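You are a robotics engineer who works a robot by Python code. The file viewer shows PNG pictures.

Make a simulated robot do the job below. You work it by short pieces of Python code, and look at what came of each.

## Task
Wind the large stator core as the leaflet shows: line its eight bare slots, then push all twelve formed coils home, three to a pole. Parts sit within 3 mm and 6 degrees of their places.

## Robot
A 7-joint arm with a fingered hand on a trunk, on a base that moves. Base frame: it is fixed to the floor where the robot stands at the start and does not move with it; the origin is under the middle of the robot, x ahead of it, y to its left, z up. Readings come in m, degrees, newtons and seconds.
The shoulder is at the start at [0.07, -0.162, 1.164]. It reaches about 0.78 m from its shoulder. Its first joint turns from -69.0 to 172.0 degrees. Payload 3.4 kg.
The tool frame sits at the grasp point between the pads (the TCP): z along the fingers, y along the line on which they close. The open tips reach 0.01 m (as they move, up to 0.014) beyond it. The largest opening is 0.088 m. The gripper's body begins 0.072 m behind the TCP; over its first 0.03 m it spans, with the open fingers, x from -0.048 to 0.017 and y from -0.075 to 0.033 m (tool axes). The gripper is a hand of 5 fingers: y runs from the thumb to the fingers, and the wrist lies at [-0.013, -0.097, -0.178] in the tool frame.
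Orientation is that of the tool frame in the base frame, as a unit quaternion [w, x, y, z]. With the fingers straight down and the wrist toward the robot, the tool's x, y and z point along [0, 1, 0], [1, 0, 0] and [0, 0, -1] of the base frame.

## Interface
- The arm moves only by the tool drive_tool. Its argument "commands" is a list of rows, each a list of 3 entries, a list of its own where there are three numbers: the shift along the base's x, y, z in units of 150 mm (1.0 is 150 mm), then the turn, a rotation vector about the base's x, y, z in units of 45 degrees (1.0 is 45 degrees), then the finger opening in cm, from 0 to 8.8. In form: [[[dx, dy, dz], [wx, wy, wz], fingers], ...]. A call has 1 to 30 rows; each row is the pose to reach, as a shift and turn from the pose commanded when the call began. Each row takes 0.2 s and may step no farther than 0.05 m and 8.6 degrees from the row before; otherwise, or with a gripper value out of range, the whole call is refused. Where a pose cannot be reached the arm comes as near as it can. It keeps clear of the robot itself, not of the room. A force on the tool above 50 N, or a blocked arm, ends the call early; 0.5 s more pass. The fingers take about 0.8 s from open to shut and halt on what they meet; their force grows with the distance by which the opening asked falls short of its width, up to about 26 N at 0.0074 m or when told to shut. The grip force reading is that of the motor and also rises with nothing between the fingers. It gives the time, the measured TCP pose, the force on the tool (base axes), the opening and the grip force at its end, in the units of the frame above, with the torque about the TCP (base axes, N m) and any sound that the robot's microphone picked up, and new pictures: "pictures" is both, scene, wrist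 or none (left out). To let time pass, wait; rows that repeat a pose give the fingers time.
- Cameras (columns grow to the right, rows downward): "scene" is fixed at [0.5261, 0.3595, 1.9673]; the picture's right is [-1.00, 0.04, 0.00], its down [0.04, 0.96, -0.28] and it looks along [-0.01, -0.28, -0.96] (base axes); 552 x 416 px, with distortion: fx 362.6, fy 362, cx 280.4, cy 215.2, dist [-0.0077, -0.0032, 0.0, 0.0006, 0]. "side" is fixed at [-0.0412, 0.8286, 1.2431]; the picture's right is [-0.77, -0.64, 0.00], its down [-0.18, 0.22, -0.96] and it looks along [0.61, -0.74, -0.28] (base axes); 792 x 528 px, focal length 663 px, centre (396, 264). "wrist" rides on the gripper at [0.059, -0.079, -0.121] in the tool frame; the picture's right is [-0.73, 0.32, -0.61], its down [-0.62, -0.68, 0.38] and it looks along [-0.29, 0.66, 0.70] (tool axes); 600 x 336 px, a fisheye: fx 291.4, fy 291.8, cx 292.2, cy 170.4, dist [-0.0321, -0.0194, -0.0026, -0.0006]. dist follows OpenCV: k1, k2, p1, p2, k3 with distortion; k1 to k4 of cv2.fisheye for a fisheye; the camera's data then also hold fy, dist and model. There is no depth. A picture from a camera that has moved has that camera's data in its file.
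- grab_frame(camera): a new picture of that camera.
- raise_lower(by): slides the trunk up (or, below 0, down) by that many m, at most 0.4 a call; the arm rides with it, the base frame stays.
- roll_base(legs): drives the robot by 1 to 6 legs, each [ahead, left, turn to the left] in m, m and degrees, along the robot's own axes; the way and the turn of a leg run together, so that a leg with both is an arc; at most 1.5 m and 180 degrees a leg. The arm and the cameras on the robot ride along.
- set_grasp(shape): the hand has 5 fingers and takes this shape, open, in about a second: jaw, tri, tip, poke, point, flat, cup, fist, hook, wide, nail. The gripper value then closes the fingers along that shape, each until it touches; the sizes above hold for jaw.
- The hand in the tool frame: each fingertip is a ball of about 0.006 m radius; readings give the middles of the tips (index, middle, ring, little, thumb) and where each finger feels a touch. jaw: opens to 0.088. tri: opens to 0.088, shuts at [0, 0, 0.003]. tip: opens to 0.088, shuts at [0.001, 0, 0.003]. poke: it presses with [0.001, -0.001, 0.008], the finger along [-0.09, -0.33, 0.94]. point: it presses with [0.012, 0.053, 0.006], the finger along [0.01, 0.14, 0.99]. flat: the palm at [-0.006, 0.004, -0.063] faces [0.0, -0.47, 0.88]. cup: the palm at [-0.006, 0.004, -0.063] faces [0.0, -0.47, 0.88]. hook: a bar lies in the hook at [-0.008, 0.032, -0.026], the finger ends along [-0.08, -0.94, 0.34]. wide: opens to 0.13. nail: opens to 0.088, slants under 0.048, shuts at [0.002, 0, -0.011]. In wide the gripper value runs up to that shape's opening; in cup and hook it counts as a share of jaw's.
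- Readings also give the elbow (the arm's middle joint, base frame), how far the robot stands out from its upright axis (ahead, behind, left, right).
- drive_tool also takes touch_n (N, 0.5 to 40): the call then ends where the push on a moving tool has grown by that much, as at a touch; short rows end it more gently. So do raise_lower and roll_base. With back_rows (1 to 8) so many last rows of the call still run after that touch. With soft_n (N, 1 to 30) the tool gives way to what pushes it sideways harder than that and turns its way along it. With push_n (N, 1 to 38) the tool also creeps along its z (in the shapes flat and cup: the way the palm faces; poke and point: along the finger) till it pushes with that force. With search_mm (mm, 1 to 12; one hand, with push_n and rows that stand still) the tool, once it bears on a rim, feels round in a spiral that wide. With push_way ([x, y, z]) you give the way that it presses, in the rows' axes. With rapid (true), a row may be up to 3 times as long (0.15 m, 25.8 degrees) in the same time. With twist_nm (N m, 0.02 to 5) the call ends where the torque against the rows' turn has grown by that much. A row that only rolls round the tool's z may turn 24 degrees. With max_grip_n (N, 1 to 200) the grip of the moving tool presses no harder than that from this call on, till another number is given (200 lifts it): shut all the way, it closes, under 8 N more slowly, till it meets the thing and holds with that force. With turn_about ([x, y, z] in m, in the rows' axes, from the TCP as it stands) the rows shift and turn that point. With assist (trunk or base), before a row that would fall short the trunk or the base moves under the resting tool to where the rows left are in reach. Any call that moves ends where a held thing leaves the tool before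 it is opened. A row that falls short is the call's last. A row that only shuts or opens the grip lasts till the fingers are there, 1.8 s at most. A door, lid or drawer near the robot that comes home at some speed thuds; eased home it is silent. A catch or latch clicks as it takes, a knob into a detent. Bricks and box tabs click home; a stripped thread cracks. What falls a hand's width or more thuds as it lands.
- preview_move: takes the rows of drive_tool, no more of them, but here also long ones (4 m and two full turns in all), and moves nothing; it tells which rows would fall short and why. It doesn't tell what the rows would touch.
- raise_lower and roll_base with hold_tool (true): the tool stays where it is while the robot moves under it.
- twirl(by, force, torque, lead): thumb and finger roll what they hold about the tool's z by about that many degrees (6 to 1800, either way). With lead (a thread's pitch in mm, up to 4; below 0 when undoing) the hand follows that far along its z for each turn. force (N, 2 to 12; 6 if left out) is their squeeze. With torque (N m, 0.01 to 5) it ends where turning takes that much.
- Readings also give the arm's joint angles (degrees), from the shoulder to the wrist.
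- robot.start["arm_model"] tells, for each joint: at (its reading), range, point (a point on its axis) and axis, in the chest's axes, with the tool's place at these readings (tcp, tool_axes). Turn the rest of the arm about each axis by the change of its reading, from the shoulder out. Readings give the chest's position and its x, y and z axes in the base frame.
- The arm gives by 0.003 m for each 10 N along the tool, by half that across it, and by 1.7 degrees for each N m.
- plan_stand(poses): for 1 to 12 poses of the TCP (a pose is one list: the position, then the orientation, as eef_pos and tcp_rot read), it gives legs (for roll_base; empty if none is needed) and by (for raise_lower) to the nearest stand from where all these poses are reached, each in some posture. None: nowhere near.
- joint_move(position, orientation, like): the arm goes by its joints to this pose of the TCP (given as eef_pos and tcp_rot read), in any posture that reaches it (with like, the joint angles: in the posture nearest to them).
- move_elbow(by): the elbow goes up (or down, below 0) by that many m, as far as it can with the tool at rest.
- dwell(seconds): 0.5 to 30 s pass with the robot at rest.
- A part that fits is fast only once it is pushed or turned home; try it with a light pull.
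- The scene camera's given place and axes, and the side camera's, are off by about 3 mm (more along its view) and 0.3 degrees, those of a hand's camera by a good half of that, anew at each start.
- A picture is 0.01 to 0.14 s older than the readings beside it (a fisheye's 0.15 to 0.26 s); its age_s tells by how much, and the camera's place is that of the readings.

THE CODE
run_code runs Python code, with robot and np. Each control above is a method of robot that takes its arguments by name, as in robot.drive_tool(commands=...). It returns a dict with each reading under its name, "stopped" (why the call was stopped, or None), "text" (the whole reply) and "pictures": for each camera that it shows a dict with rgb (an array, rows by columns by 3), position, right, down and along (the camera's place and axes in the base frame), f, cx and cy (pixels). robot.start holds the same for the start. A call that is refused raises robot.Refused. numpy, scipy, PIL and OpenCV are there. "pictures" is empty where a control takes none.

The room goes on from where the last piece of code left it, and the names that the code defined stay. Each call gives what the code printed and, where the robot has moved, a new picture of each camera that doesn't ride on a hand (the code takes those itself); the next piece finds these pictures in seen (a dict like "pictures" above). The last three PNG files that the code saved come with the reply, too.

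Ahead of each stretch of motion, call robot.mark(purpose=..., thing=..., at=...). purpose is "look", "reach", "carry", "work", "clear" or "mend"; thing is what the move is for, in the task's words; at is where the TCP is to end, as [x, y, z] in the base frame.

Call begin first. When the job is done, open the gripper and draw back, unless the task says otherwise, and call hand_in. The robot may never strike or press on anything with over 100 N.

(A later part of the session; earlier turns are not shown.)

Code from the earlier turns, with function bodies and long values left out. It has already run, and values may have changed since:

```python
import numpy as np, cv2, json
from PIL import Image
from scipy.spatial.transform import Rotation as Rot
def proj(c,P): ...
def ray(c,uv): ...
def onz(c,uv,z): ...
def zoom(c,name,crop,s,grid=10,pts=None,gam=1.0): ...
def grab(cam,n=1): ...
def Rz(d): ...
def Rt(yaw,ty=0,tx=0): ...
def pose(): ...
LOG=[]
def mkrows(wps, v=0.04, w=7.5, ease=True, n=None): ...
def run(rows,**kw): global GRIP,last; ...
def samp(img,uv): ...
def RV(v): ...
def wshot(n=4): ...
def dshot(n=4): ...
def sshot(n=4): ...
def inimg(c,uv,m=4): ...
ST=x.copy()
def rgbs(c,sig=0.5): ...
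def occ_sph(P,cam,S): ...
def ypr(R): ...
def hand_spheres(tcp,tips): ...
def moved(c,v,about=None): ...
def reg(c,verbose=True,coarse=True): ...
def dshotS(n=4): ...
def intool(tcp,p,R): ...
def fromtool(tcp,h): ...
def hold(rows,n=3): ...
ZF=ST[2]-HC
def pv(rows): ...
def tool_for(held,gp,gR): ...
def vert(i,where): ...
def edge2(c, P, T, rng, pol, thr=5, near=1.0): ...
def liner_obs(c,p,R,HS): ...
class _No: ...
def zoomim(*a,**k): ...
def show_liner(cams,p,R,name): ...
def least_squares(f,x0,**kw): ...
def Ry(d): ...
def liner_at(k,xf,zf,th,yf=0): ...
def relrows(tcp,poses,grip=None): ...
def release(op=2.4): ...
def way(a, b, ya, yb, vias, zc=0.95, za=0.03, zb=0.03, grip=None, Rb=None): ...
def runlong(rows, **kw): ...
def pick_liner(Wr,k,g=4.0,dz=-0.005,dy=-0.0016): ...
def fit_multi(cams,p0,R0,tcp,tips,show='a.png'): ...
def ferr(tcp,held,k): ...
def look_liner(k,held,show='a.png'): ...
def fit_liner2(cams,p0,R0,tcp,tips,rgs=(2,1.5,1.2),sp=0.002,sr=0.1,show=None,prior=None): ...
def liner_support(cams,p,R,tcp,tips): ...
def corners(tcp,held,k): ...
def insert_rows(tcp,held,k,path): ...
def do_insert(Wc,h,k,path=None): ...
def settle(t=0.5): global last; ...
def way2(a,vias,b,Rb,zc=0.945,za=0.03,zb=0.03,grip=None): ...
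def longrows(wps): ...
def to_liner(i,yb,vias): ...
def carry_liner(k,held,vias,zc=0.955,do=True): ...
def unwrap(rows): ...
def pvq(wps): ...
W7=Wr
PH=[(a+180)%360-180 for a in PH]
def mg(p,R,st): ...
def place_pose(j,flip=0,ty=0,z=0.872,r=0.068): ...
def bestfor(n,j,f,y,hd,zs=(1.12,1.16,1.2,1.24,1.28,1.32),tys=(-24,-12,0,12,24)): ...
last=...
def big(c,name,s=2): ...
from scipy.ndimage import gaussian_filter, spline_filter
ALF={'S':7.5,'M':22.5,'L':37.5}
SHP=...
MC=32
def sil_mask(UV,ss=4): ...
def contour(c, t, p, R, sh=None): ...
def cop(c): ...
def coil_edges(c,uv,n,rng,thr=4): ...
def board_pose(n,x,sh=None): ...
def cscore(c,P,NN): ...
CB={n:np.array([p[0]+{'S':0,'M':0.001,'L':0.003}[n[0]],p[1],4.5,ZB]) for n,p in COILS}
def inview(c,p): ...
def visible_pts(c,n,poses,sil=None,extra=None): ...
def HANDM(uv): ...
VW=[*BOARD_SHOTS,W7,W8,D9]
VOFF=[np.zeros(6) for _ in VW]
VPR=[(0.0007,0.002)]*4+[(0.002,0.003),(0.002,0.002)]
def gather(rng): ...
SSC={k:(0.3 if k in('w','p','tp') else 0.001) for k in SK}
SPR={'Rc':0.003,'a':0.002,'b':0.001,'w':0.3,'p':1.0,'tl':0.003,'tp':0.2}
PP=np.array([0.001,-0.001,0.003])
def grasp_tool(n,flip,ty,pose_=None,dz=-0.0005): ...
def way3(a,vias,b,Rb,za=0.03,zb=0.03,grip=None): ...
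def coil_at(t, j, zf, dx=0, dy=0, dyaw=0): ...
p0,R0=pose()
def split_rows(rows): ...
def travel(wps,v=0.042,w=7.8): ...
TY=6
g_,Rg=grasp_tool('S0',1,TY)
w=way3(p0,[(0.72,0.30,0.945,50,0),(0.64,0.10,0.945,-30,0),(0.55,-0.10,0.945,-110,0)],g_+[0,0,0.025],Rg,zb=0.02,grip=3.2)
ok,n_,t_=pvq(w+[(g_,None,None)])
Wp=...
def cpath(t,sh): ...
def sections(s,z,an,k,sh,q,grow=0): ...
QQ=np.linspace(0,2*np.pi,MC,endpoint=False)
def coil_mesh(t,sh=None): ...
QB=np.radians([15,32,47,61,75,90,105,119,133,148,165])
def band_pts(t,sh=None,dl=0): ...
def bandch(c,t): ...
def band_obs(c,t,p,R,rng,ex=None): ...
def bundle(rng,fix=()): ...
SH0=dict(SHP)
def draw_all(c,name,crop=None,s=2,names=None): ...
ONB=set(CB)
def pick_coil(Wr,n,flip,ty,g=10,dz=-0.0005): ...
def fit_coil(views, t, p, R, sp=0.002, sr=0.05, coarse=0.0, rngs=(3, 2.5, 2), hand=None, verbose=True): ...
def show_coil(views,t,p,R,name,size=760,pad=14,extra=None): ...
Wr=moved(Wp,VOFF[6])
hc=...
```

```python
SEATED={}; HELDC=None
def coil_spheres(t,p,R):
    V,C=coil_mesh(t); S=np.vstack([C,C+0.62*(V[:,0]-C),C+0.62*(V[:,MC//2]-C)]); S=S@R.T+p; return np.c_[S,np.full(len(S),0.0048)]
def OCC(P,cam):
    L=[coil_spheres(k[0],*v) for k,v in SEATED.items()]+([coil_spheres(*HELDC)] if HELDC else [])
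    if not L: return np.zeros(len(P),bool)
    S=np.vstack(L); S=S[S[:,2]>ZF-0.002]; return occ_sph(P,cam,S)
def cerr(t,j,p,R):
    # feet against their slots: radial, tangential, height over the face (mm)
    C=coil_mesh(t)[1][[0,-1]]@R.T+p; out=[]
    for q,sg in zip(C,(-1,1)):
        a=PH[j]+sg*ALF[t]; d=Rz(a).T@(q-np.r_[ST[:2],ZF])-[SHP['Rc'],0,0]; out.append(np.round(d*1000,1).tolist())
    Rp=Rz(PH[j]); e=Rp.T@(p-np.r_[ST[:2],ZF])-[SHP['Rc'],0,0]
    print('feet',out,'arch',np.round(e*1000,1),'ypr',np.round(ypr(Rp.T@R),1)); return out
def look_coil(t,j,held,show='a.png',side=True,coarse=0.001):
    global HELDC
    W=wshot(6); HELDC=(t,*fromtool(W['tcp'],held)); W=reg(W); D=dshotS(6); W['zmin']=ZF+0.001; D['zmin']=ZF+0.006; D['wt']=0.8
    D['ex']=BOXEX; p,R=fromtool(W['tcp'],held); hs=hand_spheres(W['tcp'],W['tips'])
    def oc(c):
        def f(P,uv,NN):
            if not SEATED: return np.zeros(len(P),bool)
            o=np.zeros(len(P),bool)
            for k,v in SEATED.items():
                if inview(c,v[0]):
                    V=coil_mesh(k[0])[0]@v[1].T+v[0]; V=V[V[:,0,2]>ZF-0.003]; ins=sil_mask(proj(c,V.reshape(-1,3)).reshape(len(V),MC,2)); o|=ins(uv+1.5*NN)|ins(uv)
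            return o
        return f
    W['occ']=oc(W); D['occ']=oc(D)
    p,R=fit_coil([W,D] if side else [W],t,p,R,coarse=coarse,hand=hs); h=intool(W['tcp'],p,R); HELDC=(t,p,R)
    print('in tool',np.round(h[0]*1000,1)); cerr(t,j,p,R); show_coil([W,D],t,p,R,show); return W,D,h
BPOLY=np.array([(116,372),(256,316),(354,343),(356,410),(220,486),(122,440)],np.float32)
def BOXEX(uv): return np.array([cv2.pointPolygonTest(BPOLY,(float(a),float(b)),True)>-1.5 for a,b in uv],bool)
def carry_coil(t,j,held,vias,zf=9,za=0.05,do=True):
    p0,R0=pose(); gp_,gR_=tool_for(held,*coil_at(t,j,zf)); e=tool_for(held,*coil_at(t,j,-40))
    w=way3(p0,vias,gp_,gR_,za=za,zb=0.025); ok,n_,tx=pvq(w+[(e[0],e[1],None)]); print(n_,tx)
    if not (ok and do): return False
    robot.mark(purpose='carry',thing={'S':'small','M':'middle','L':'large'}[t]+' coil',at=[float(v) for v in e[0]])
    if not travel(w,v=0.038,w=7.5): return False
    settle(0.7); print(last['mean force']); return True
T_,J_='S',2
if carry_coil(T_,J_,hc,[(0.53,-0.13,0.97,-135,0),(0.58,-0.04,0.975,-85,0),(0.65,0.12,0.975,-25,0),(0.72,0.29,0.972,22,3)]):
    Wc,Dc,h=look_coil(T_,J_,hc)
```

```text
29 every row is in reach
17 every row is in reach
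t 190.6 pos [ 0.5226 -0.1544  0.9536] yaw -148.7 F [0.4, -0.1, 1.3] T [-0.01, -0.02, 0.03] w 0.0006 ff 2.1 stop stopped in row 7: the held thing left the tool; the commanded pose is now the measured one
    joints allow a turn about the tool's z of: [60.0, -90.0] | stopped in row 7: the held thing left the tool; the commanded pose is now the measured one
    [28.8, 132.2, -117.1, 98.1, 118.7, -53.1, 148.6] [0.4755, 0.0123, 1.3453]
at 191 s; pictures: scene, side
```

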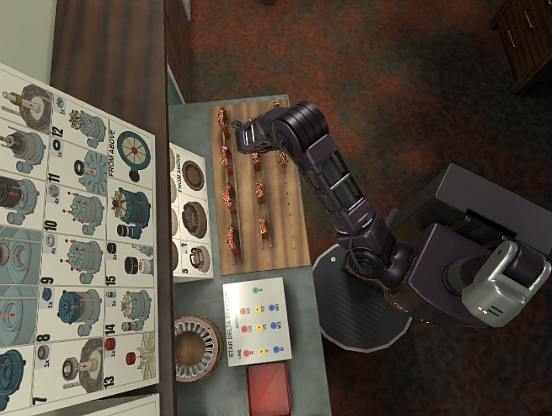

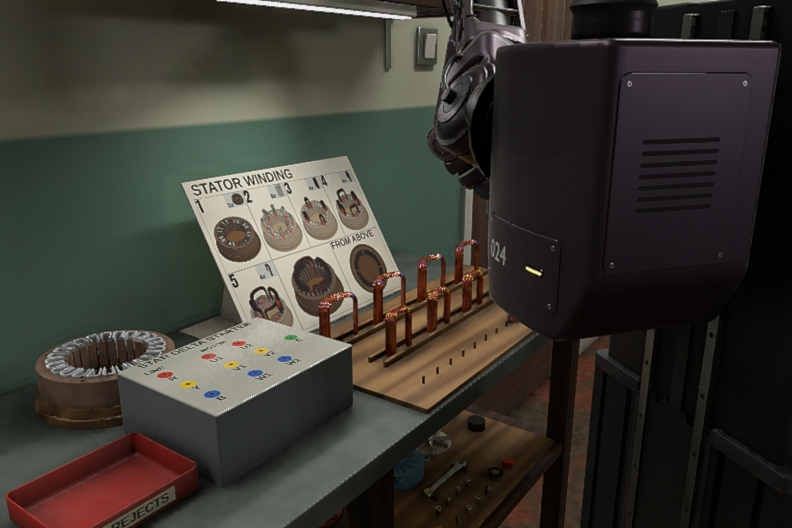

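```python
print(last['text'])
Wx=wshot(6); big(Wx,'a.png',2); Sx=grab('scene',8); zoom(Sx,'b.png',(230,90,320,200),10,gam=0.8); Dx=dshot(8); zoom(Dx,'c.png',(440,270,560,380),9,gam=0.7);
```

```text
time_s: 190.6
eef_pos: [0.5226, -0.1544, 0.9536]
tcp_rot: [0.009, 0.872, -0.49, 0.016]
wrist_force: [0.4, -0.1, 1.3]
wrist_torque: [-0.01, -0.02, 0.03]
gripper_width: 0.0006
finger_force: 2.1
shape: tip
fingertips: [[0.0014, 0.0076, 0.0039], [-0.008, -0.0034, -0.0397], [-0.0209, -0.0062, -0.047], [-0.0311, -0.0066, -0.0516], [-0.0002, -0.0069, 0.0032]]
joint angles: [28.8, 132.2, -117.1, 98.1, 118.7, -53.1, 148.6]
elbow: [0.4755, 0.0123, 1.3453]
joints allow a turn about the tool's z of: [60.0, -90.0]
trunk travel left (down, up): [-0.674, 0.266]
robot x, y, heading: [0.1505, 0.2615, 57.8]
stands out: [0.261, 0.261, 0.261, 0.648]
chest position: [0.151, 0.2561, 1.1866]
chest axes: [[0.5374, 0.8433, 0.0018], [-0.8433, 0.5374, 0.0034], [0.0019, -0.0033, 1.0]]
stopped in row 7: the held thing left the tool; the commanded pose is now the measured one
at 191 s; pictures: a.png, b.png, c.png
```

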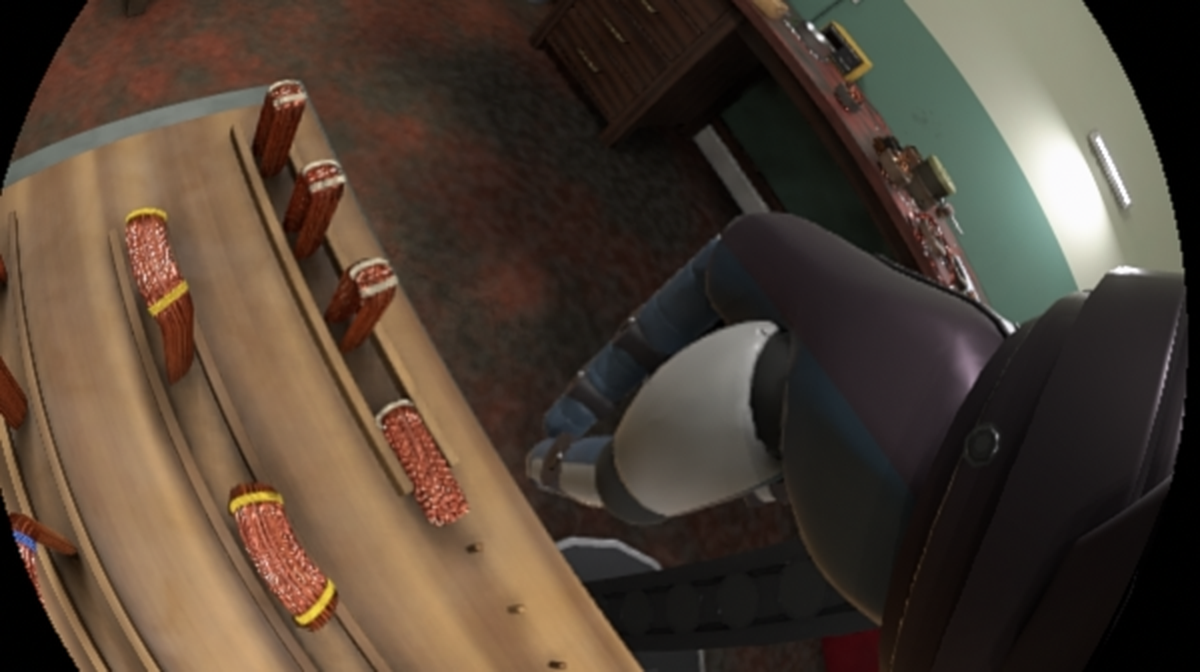

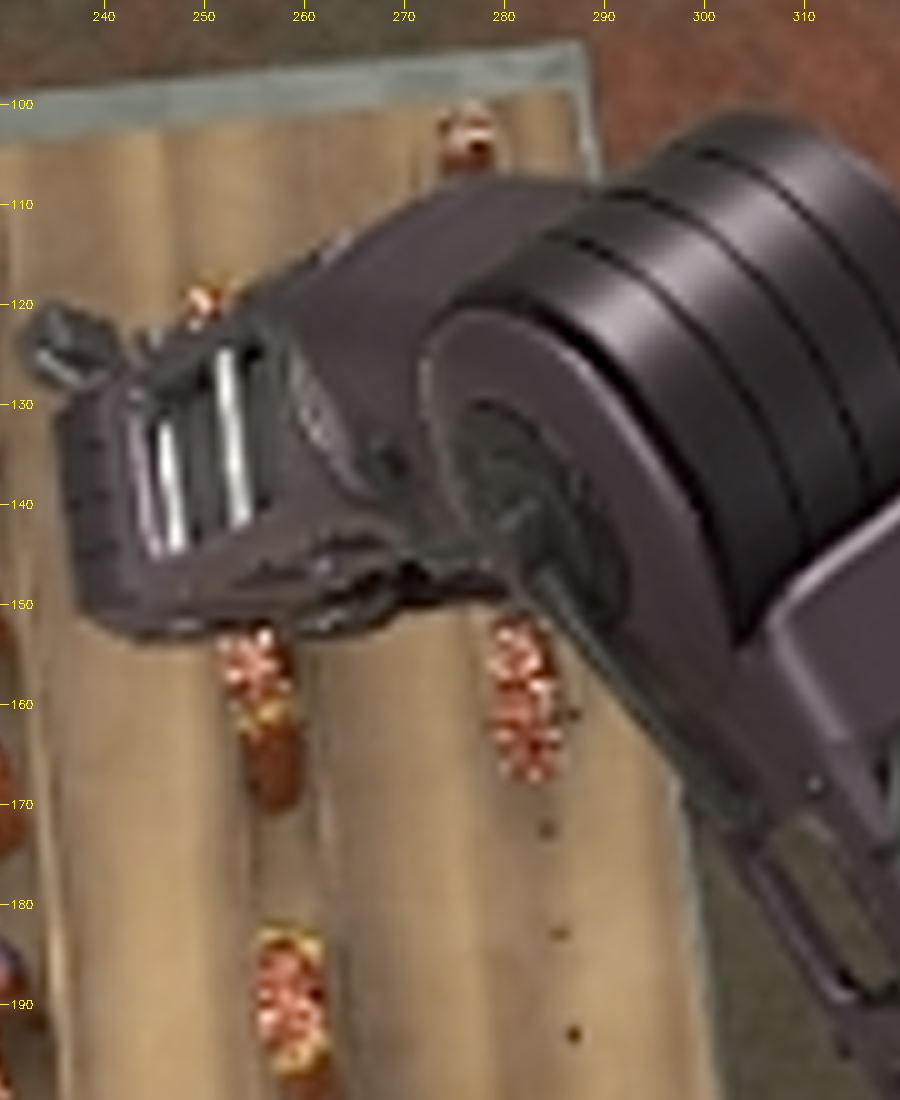

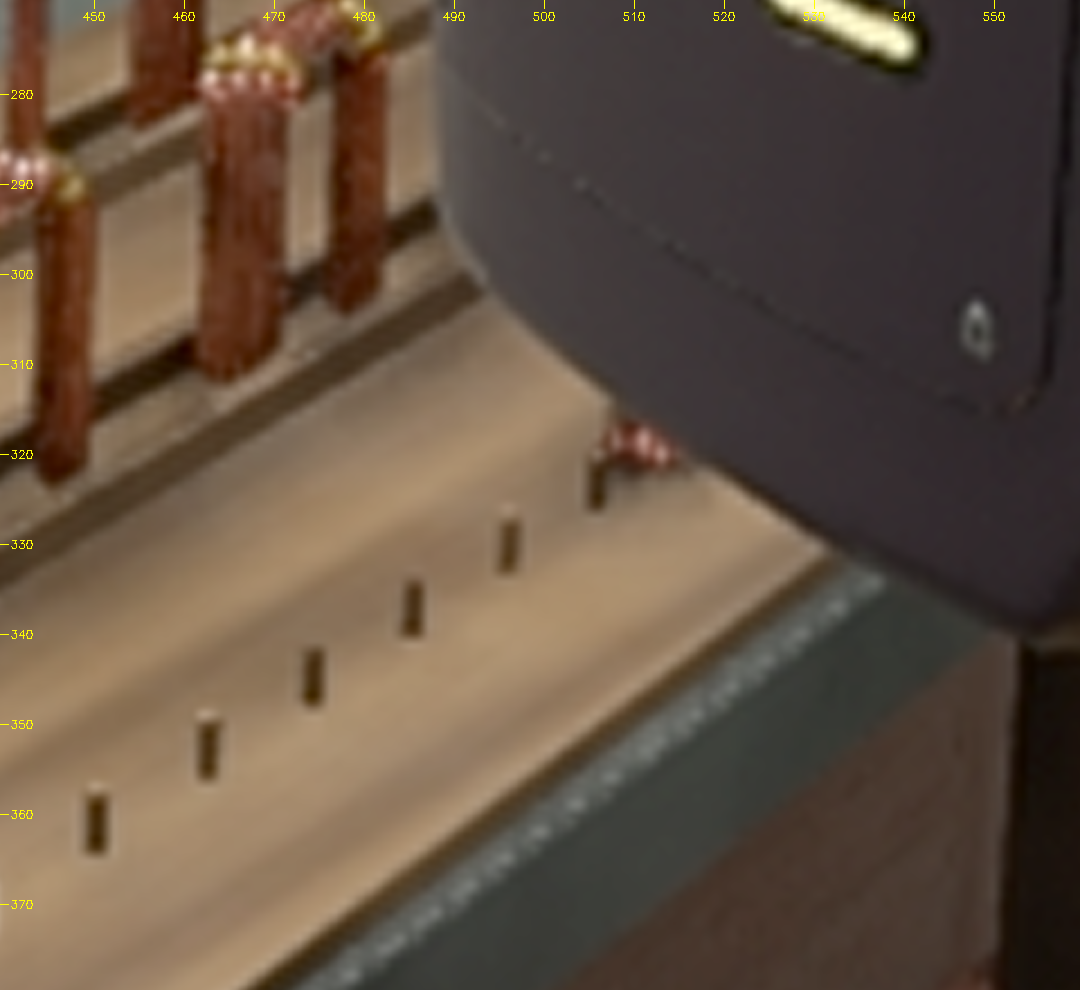

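```python
def reg_board(c,names=None,rngs=(3,2.5,2),coarse=0.003,verbose=True):
    for t in 'SML': bandch(c,t)
    rgbs(c); cop(c); v=np.zeros(6); poses={n:board_pose(n,CB[n]) for n in (names or ONB)}
    def vis(cc):
        sil={n:contour(cc,n[0],*poses[n]) for n in poses if inview(cc,poses[n][0]-[0,0,0.03]) and np.linalg.norm(poses[n][0]-c['position'])<0.33}
        sil={n:s for n,s in sil.items() if len(s[0])}
        return [(n,*visible_pts(cc,n,poses,sil,c.get('ex'))) for n in sil]
    if coarse:
        o=[q for q in vis(c) if len(q[1])]; P=np.vstack([q[4] for q in o]); NN=np.vstack([q[2] for q in o]); g=np.arange(-coarse,coarse+1e-6,0.001)
        v[:3]=max((cscore(c,P-[dx,dy,dz],NN),dx,dy,dz) for dx in g for dy in g for dz in (-0.002,0,0.002))[1:]
    for rg in rngs:
        cc=moved(c,v); ob=[]
        for n,I,NN,uv,P in vis(cc):
            if len(I)<5: continue
            wt=min(1,0.17/np.linalg.norm(poses[n][0]-c['position']))**2
            e,ok=coil_edges(cc,uv,NN,rg); ob.append((P[ok],NN[ok],e[ok],wt))
            I,NN,e=band_obs(cc,n[0],*poses[n],rg+1,c.get('ex')); ob.append((band_pts(n[0])[0][I]@poses[n][1].T+poses[n][0],NN,e,wt))
        P,NN,E=[np.vstack([o[k] for o in ob]) for k in range(3)]; wt=np.concatenate([np.full(len(o[0]),o[3]) for o in ob])
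        def f(v): return np.r_[wt*((proj(moved(c,v),P)-E)*NN).sum(1),v[:3]/0.002*0.7,v[3:]/0.003*0.9]
        rr=least_squares(f,v,x_scale=[1e-3]*3+[3e-3]*3,loss='soft_l1',f_scale=0.4); v=rr.x
    if verbose: print('board reg',np.round(v[:3]*1000,1),np.round(np.degrees(v[3:]),2),len(P),round(np.median(np.abs(rr.fun)),2))
    return moved(c,v)
Wx=reg_board(wshot(8))
draw_all(Wx,'a.png',(90,20,290,320),4,names=ONB)
print(onz(Wx,[(197,204),(224,259)],0.833))
zoom(Wx,'b.png',(170,185,260,290),10,grid=5,gam=0.8);
```

```text
board reg [-1.2 -0.8 -1.8] [ 0.05  0.2  -0.13] 453 0.14
[[ 0.5061 -0.1996  0.833 ]
 [ 0.5071 -0.144   0.833 ]]
at 191 s; pictures: a.png, b.png
```

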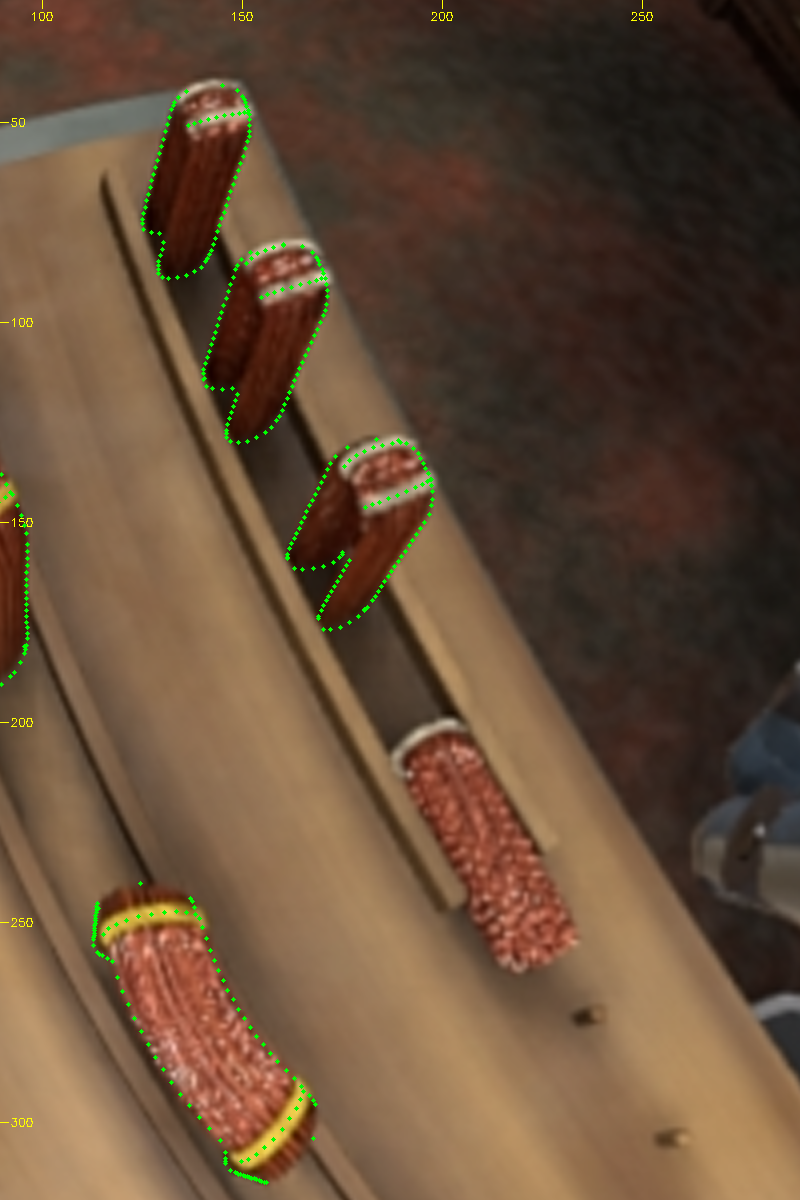

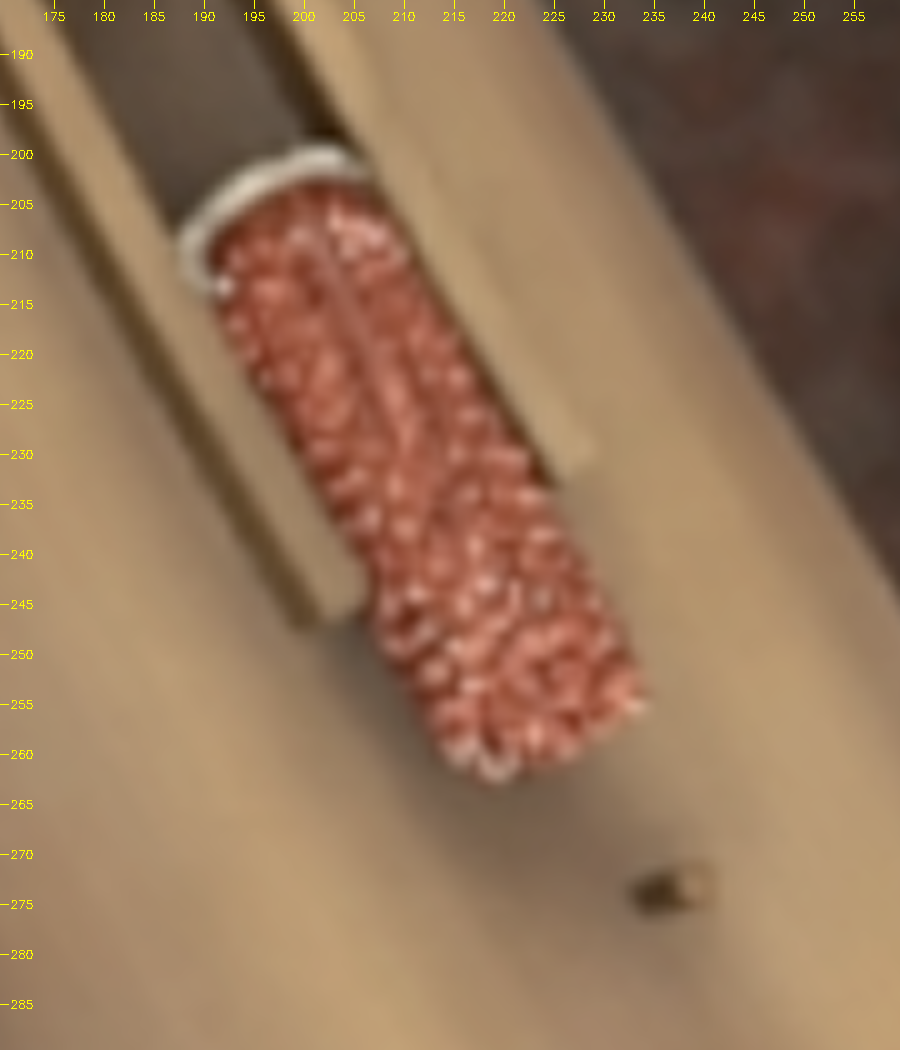

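```python
Rx=lambda d:Rot.from_euler('x',d,degrees=True).as_matrix()
Sx=sshot(8) if 'sshot' in globals() else None
res=[]
for roll in (-20,-7,7,20):
    R_=Rz(1.5)@Ry(roll)@Rx(90); p_=np.array([0.5065,-0.199,0.832])-R_@[0,0.0083,0]
    p_,R_=fit_coil([Wx],'S',p_,R_,sp=0.003,sr=0.15,rngs=(4,3,2.5,2,2)); V=coil_mesh('S')[0].reshape(-1,3)@R_.T+p_
    print(roll,np.round(p_,4),'zmin',V[:,2].min().round(4),'x axis',R_[:,0].round(2),'z axis',R_[:,2].round(2)); res.append((p_,R_))
show_coil([Wx,Sx],'S',*res[2],'a.png')
# rails: corners of the +x rail's end in three views
def tri_(cs,uvs):
    A=np.zeros((3,3)); b=np.zeros(3)
    for c,uv in zip(cs,uvs):
        d=ray(c,uv)[0]; d=d/np.linalg.norm(d); M=np.eye(3)-np.outer(d,d); A+=M; b+=M@c['position']
    return np.linalg.solve(A,b)
W7r=moved(W7,VOFF[3]); Wpr=moved(Wp,VOFF[6])
zoom(W7r,'b.png',(230,165,290,220),14,grid=5,gam=0.7); zoom(Wpr,'c.png',(230,265,270,300),20,grid=5,gam=0.7);
```

```text
coil fit [58] res 0.36 moved [-8.7  0.2 -1.2] [  5.8  -3.8 -32.2]
-20 [ 0.5011 -0.1979  0.8214] zmin 0.8098 x axis [ 0.98 -0.01 -0.21] z axis [-0.03 -0.99 -0.1 ]
coil fit [59] res 0.36 moved [-6.4 -1.2 -1.2] [  5.9  -3.  -19.4]
-7 [ 0.5012 -0.1979  0.8217] zmin 0.8101 x axis [ 0.98 -0.01 -0.22] z axis [-0.03 -0.99 -0.1 ]
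coil fit [60] res 0.38 moved [-4.  -2.7 -1.2] [ 6.3 -2.2 -5.4]
7 [ 0.5012 -0.1979  0.8216] zmin 0.8099 x axis [ 0.98 -0.01 -0.22] z axis [-0.03 -0.99 -0.1 ]
coil fit [60] res 0.32 moved [-1.6 -5.9 -0.7] [ 6.3 -1.7  9.2]
20 [ 0.5001 -0.1985  0.8192] zmin 0.8076 x axis [ 0.98 -0.01 -0.19] z axis [-0.03 -0.99 -0.1 ]
at 191 s; pictures: a.png, b.png, c.png
```

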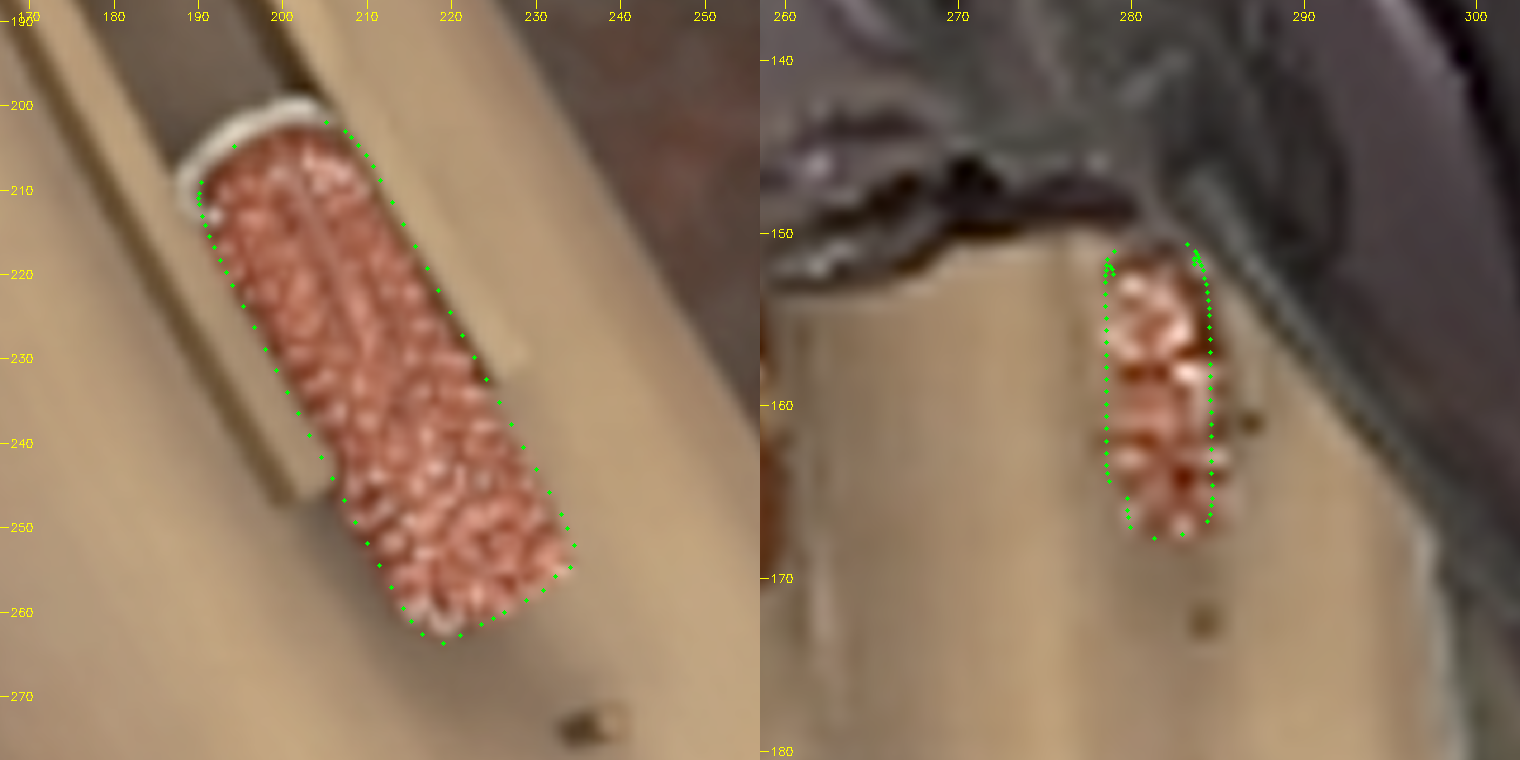

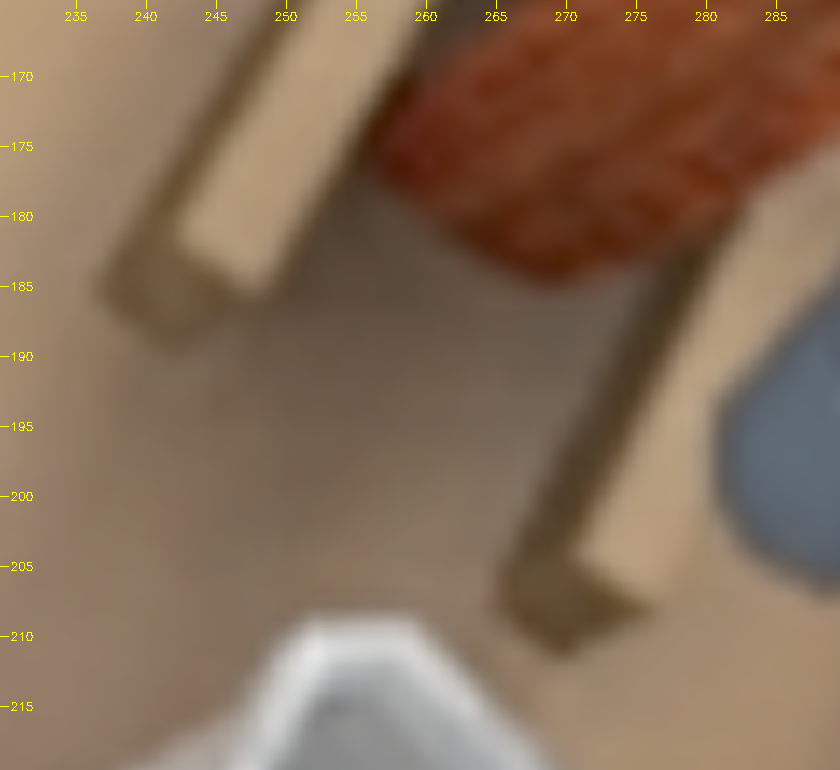

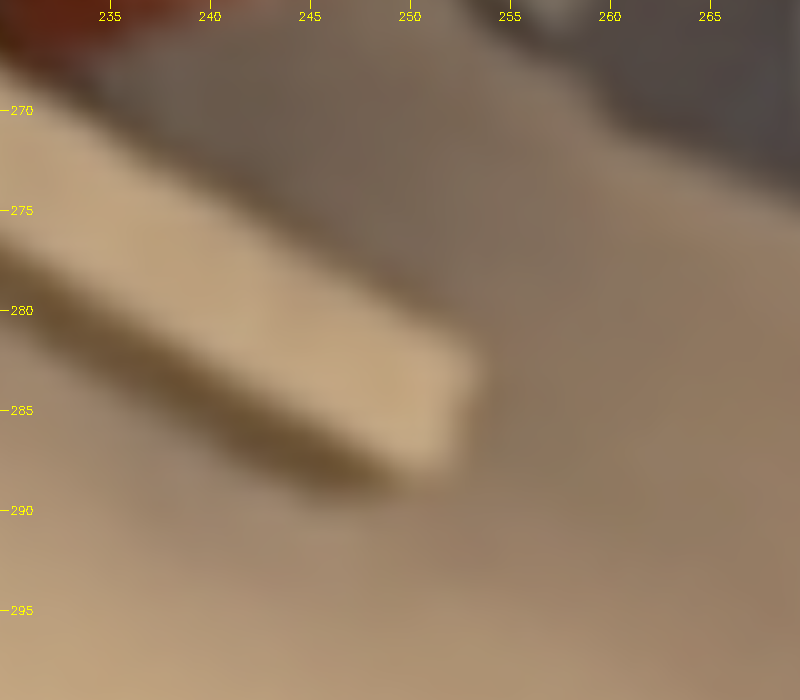

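```python
Rb_=Rz(4.5); o_=np.r_[CB['S0'][:2],0]
for nm,cs,uv in [('top outer +x',[W7r,Wpr,Wx],[(242.3,182),(251.5,288.3),(202,246.8)]),('top inner +x',[W7r,Wpr,Wx],[(248.3,186),(253.8,282),(206.3,244)]),('bottom outer',[W7r,Wpr,Wx],[(236.3,185.3),(246,290),(199.5,247.7)]),('top inner -x',[W7r,Wx],[(270.3,204),(225.3,232.5)])]:
    P=tri_(cs,uv); print(nm,np.round(P,4),np.round(Rb_.T@(P-o_)*1000,1))
for l in LOG[-60:]:
    if l['finger_force']>2.5 and 'touch' in l: print(l['time_s'],l['gripper_width'],l['finger_force'],l['fingertips'][0],l['fingertips'][4],l['touch'][0],l['touch'][4])
print([k for k in robot.start.keys()])
```

```text
top outer +x [ 0.5142 -0.1626  0.8193] [ 16.1  28.6 819.3]
top inner +x [ 0.5088 -0.1633  0.8194] [ 10.7  28.2 819.4]
bottom outer [ 0.5145 -0.1629  0.8106] [ 16.4  28.3 810.6]
top inner -x [ 0.4855 -0.1656  0.8186] [-12.7  27.8 818.6]
16.6 0.0104 3.6 [0.0007, 0.0103, 0.0024] [0.0014, -0.0113, 0.0027] [0.0009, 0.0063, 0.0043] [0.0012, -0.0151, 0.0066]
17.3 0.0104 3.9 [0.0007, 0.0103, 0.0024] [0.0014, -0.0113, 0.0027] [0.0006, 0.0058, 0.0042] [0.0011, -0.0149, 0.007]
19.0 0.0101 3.6 [0.0007, 0.0103, 0.0024] [0.0014, -0.0113, 0.0027] [0.0011, 0.0053, 0.0032] [-0.0002, -0.0148, 0.0073]
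20.7 0.0106 3.2 [0.0013, 0.0118, 0.0029] [0.0014, -0.0113, 0.0027] [0.0003, 0.007, 0.0028] [0.0004, -0.0151, 0.007]
21.8 0.0098 3.2 [0.0003, 0.0113, 0.0024] [0.0014, -0.0113, 0.0027] [-0.0002, 0.0073, 0.0029] [-0.0001, -0.0151, 0.0078]
22.3 0.0098 3.8 [0.0003, 0.0113, 0.0024] [0.0014, -0.0113, 0.0027] [-0.0001, 0.0078, 0.0031] [-0.0002, -0.0143, 0.0073]
23.3 0.0098 3.6 [0.0003, 0.0113, 0.0024] [0.0014, -0.0113, 0.0027] [0.0001, 0.0075, 0.0034] [-0.0007, -0.0139, 0.0066]
25.7 0.0106 3.6 [0.0011, 0.0104, 0.0032] [-0.0004, -0.0132, 0.0035] [0.0003, 0.0052, 0.0036] [-0.0003, -0.0154, 0.0072]
26.6 0.0107 3.2 [0.0011, 0.0104, 0.0032] [-0.0004, -0.0132, 0.0035] [-0.0007, 0.006, 0.0025] [-0.0002, -0.0142, 0.0071]
34.9 0.0078 3.7 [0.001, 0.0083, 0.0038] [0.0004, -0.0124, 0.0019] [-0.0002, 0.0052, 0.0033] [0.0, -0.0085, 0.001]
39.3 0.0078 4.1 [0.001, 0.0083, 0.0038] [0.001, -0.012, 0.0025] [0.0003, 0.0032, 0.0017] [-0.0004, -0.0078, 0.0008]
40.6 0.0081 3.9 [0.001, 0.0083, 0.0038] [0.001, -0.012, 0.0025] [-0.0001, 0.0038, 0.0021] [0.0002, -0.007, 0.0013]
41.1 0.0081 3.9 [0.001, 0.0083, 0.0038] [0.001, -0.012, 0.0025] [0.0001, 0.0046, 0.0018] [-0.0001, -0.0084, 0.0007]
42.4 0.0083 4.0 [0.001, 0.0083, 0.0038] [-0.0009, -0.0119, 0.0015] [-0.0007, 0.004, 0.0021] [-0.0007, -0.0087, 0.0012]
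43.5 0.0073 3.9 [0.001, 0.0083, 0.0038] [-0.0003, -0.0117, 0.0019] [-0.0005, 0.0042, 0.0017] [0.0, -0.0074, 0.0007]
46.7 0.0068 4.3 [0.0014, 0.0084, 0.0042] [0.0015, -0.0116, 0.0019] [0.0004, 0.0055, 0.0021] [-0.0001, -0.0074, 0.0012]
55.3 0.0075 3.6 [0.0002, 0.0089, 0.0025] [-0.0005, -0.0112, 0.002] [0.0003, 0.0063, 0.0022] [-0.0016, -0.0064, 0.0007]
59.8 0.0063 4.0 [0.0004, 0.0085, 0.0038] [-0.0005, -0.0112, 0.002] [0.0, 0.0053, 0.002] [0.0003, -0.0072, 0.0015]
60.3 0.0063 4.0 [0.0004, 0.0085, 0.0038] [-0.0005, -0.0112, 0.002] [-0.0001, 0.0058, 0.0015] [0.0007, -0.0069, 0.0013]
60.8 0.0063 3.9 [0.0004, 0.0085, 0.0038] [-0.0005, -0.0112, 0.002] [0.0008, 0.0059, 0.0026] [0.0007, -0.0068, 0.0012]
63.3 0.0064 3.7 [0.0011, 0.0086, 0.0037] [-0.0005, -0.0112, 0.002] [0.0008, 0.0047, 0.0027] [-0.0003, -0.0054, 0.0026]
66.2 0.0062 4.0 [0.0011, 0.0086, 0.0037] [-0.0005, -0.0112, 0.002] [-0.0005, 0.0051, 0.0031] [-0.0005, -0.0059, 0.0034]
75.1 0.0053 4.0 [0.0014, 0.0089, 0.0033] [-0.0001, -0.0102, 0.0036] [0.0001, 0.0061, 0.0015] [0.0, -0.0067, 0.0011]
81.0 0.0076 4.3 [0.0006, 0.0076, 0.0028] [0.0018, -0.0112, 0.0018] [0.0007, 0.0055, 0.0018] [0.0006, -0.0082, 0.0011]
85.1 0.0073 4.1 [0.0006, 0.0076, 0.0028] [0.0006, -0.011, 0.0026] [0.0009, 0.0059, 0.0017] [0.0011, -0.008, 0.0012]
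94.1 0.007 3.9 [0.0004, 0.0083, 0.0028] [-0.0014, -0.0126, 0.0031] [0.0019, 0.0041, 0.0034] [0.0006, -0.0068, 0.001]
99.7 0.0051 4.0 [0.0016, 0.0083, 0.0048] [0.0012, -0.0114, 0.0029] [0.0016, 0.0049, 0.0026] [0.0013, -0.0067, 0.0026]
104.0 0.0047 3.7 [0.0016, 0.0083, 0.0048] [0.0003, -0.0112, 0.0027] [0.0006, 0.0049, 0.0026] [0.0009, -0.0076, 0.0021]
113.4 0.0046 4.0 [0.0006, 0.0083, 0.0037] [0.0, -0.0123, 0.0023] [0.0008, 0.0049, 0.0038] [-0.0007, -0.0066, 0.0022]
119.1 0.0046 4.2 [0.0022, 0.0081, 0.0038] [0.001, -0.0105, 0.003] [0.0019, 0.0055, 0.002] [0.0016, -0.0069, 0.0022]
123.2 0.0039 4.3 [0.0022, 0.0081, 0.0038] [0.0006, -0.0125, 0.0029] [0.0016, 0.0045, 0.0029] [0.0018, -0.0075, 0.0032]
132.4 0.0069 3.3 [0.0013, 0.0081, 0.0038] [0.0, -0.0121, 0.0019] [0.0013, 0.0052, 0.003] [0.0008, -0.007, 0.0022]
138.7 0.0057 3.9 [0.0013, 0.0081, 0.0038] [0.0014, -0.0115, 0.0017] [0.0017, 0.0045, 0.0023] [0.0014, -0.0069, 0.0027]
142.2 0.0058 3.8 [0.0013, 0.0081, 0.0038] [0.0017, -0.0108, 0.0023] [0.0012, 0.004, 0.0033] [0.0019, -0.0075, 0.0028]
144.0 0.0058 3.5 [0.0013, 0.0081, 0.0038] [0.0017, -0.0108, 0.0023] [0.002, 0.0047, 0.0031] [0.0017, -0.0068, 0.0025]
147.6 0.0058 3.4 [0.0013, 0.0081, 0.0038] [0.0017, -0.0108, 0.0023] [0.0017, 0.0049, 0.0033] [0.0008, -0.0075, 0.0035]
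157.6 0.0058 3.7 [0.0009, 0.0075, 0.0047] [0.0002, -0.0127, 0.0039] [0.0009, 0.0042, 0.0038] [0.0021, -0.0064, 0.0022]
159.5 0.0059 3.1 [0.0009, 0.0075, 0.0047] [0.0002, -0.0127, 0.0039] [0.0013, 0.0043, 0.0035] [0.0009, -0.007, 0.0015]
168.3 0.0067 3.4 [0.0006, 0.0074, 0.004] [0.0002, -0.0119, 0.0012] [0.0027, 0.0036, 0.0019] [0.0012, -0.0068, 0.0029]
170.1 0.005 3.1 [0.0006, 0.0074, 0.004] [0.0005, -0.0119, 0.0026] [0.0018, 0.003, 0.003] [0.0007, -0.0072, 0.0024]
173.6 0.0049 3.5 [0.0006, 0.0074, 0.004] [0.0005, -0.0119, 0.0026] [0.0005, 0.003, 0.0027] [0.001, -0.008, 0.002]
188.2 0.0142 9.8 [0.0, 0.0123, 0.0031] [-0.0003, -0.0129, 0.0021] [0.0005, 0.0091, 0.0025] [0.0001, -0.0085, 0.0015]
['stopped', 'text', 'time_s', 'eef_pos', 'tcp_rot', 'wrist_force', 'wrist_torque', 'gripper_width', 'finger_force', 'shape', 'fingertips', 'joint angles', 'elbow', 'trunk travel left (down, up)', 'robot x, y, heading', 'stands out', 'chest position', 'chest axes', 'pictures', 'arm_model']
at 191 s; pictures: none, as the robot has not moved
```

```python
LY=res[2]; HELDC=None
p0,R0=pose(); Rg=Rt(181,0); tgt=np.array([0.5015,-0.190,0.8268])-Rg@PP
w=[(np.array([0.508,-0.18,0.905]),Rt(192,0),3.2),(tgt+[0,0,0.027],Rg,3.2)]
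ok,n_,t_=pvq(w+[(tgt,None,None),(tgt+[0,0,0.08],None,None)]); print(t_)
if ok:
    robot.mark(purpose='mend',thing='small coil',at=[float(v) for v in tgt])
    if travel(w,v=0.03):
        settle(0.6); Wy=reg_board(wshot(8))
        for roll in (-7,12):
            R_=Rz(0)@Ry(roll)@Rx(92); p_=np.array([0.502,-0.198,0.823])
            p_,R_=fit_coil([Wy,Wx],'S',p_,R_,sp=0.003,sr=0.15,rngs=(5,4,3,2.5,2,2)); V=coil_mesh('S')[0].reshape(-1,3)@R_.T+p_
            print(roll,np.round(p_,4),'zmin',V[:,2].min().round(4),'x axis',R_[:,0].round(2),'z axis',R_[:,2].round(2))
        LY=(p_,R_); show_coil([Wy,Wx],'S',*LY,'a.png',pad=25)
```

```text
every row is in reach
7 every row is in reach
t 192.7 pos [ 0.5012 -0.1864  0.8583] yaw -178.9 F [-0.5, -0.6, 0.4] T [-0.02, 0.01, -0.03] w 0.0314 ff 0.2 stop None
    joints allow a turn about the tool's z of: [10.0, -120.0]
    [67.0, 123.9, -144.6, 67.2, 129.3, -70.1, 154.3] [0.4637, -0.0426, 1.2235]
board reg [-2.1  0.1 -0.5] [ 0.16  0.03 -0.06] 317 0.36
coil fit [24, 8, 60] res 0.3 moved [-1.1 -1.9 -0.1] [  4.7  -1.6 -18.7]
-7 [ 0.5012 -0.1979  0.821 ] zmin 0.8094 x axis [ 0.98 -0.   -0.2 ] z axis [-0.03 -0.99 -0.11]
coil fit [21, 9, 65] res 0.31 moved [-0.6 -2.5  0.6] [-0.3  0.8  1.6]
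12 [ 0.5009 -0.1985  0.8206] zmin 0.8085 x axis [ 0.98  0.01 -0.18] z axis [ 0.01 -1.   -0.03]
at 193 s; pictures: scene, side, a.png
```

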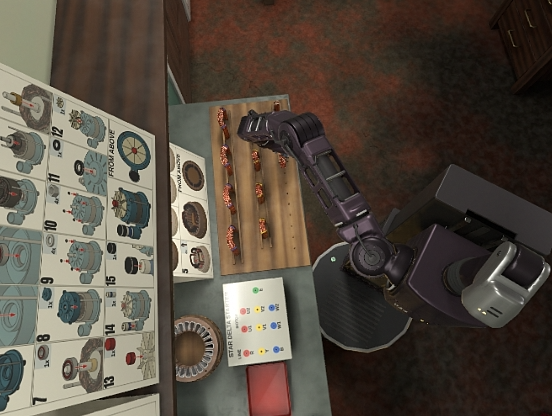

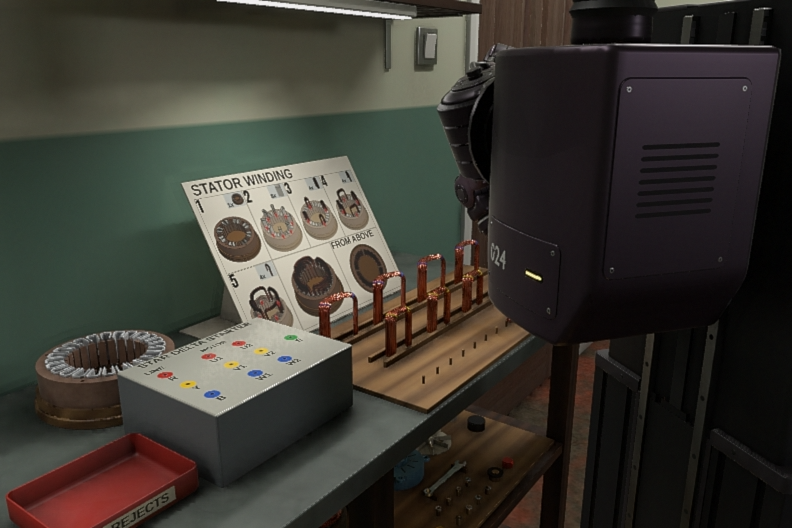

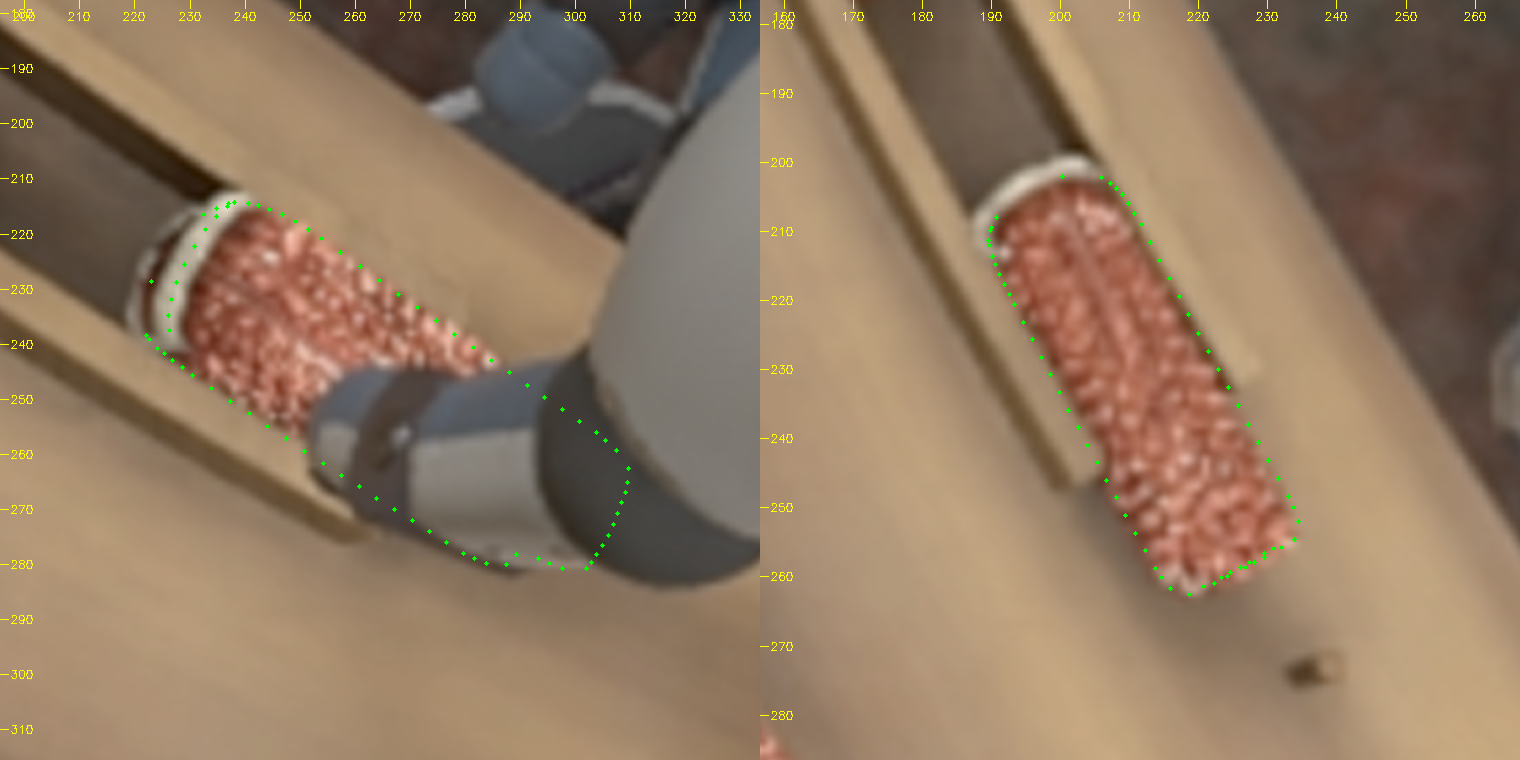

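```python
def band_rings(t,dl):
    global QB
    q=QB; QB=np.radians(np.arange(-20,201,10)); P=band_pts(t,dl=dl)[0]; QB=q; return P
ims=[]; HY={}
for nm,R_ in (('A',Rz(0)@Ry(11)@Rx(92)),('B',Rz(0)@Ry(7.5)@Rx(90)@Rz(180))):
    p_=np.array([0.501,-0.1985,0.8215])
    p_,R_=fit_coil([Wy,Wx],'S',p_,R_,sp=0.002,sr=0.06,rngs=(3,2.5,2,2)); V=coil_mesh('S')[0].reshape(-1,3)@R_.T+p_; HY[nm]=(p_,R_)
    print(nm,np.round(p_,4),'zmin',V[:,2].min().round(4),'x axis',R_[:,0].round(2),'z axis',R_[:,2].round(2))
    ims.append(zoom(Wy,'a.png',(210,202,260,260),15,grid=5,pts=proj(Wy,band_rings('S',0)@R_.T+p_),gam=0.6))
ims.append(zoom(Wy,'a.png',(210,202,260,260),15,grid=5,gam=0.6))
Image.fromarray(np.hstack(ims)).save('a.png'); show_coil([Wy,Wx],'S',*HY['B'],'b.png',pad=25)
```

```text
coil fit [22, 9, 63] res 0.38 moved [ 0.2 -0.5 -0.1] [ 1.7  0.5 -0.3]
A [ 0.5011 -0.1983  0.821 ] zmin 0.8091 x axis [ 0.98  0.01 -0.2 ] z axis [-0.   -1.   -0.06]
coil fit [23, 10, 57] res 0.37 moved [0.3 0.7 0. ] [-0.9 -1.4 -3.6]
B [ 0.5006 -0.1985  0.8209] zmin 0.8092 x axis [-0.98 -0.02  0.19] z axis [ 0.02 -1.   -0.02]
at 193 s; pictures: b.png
```

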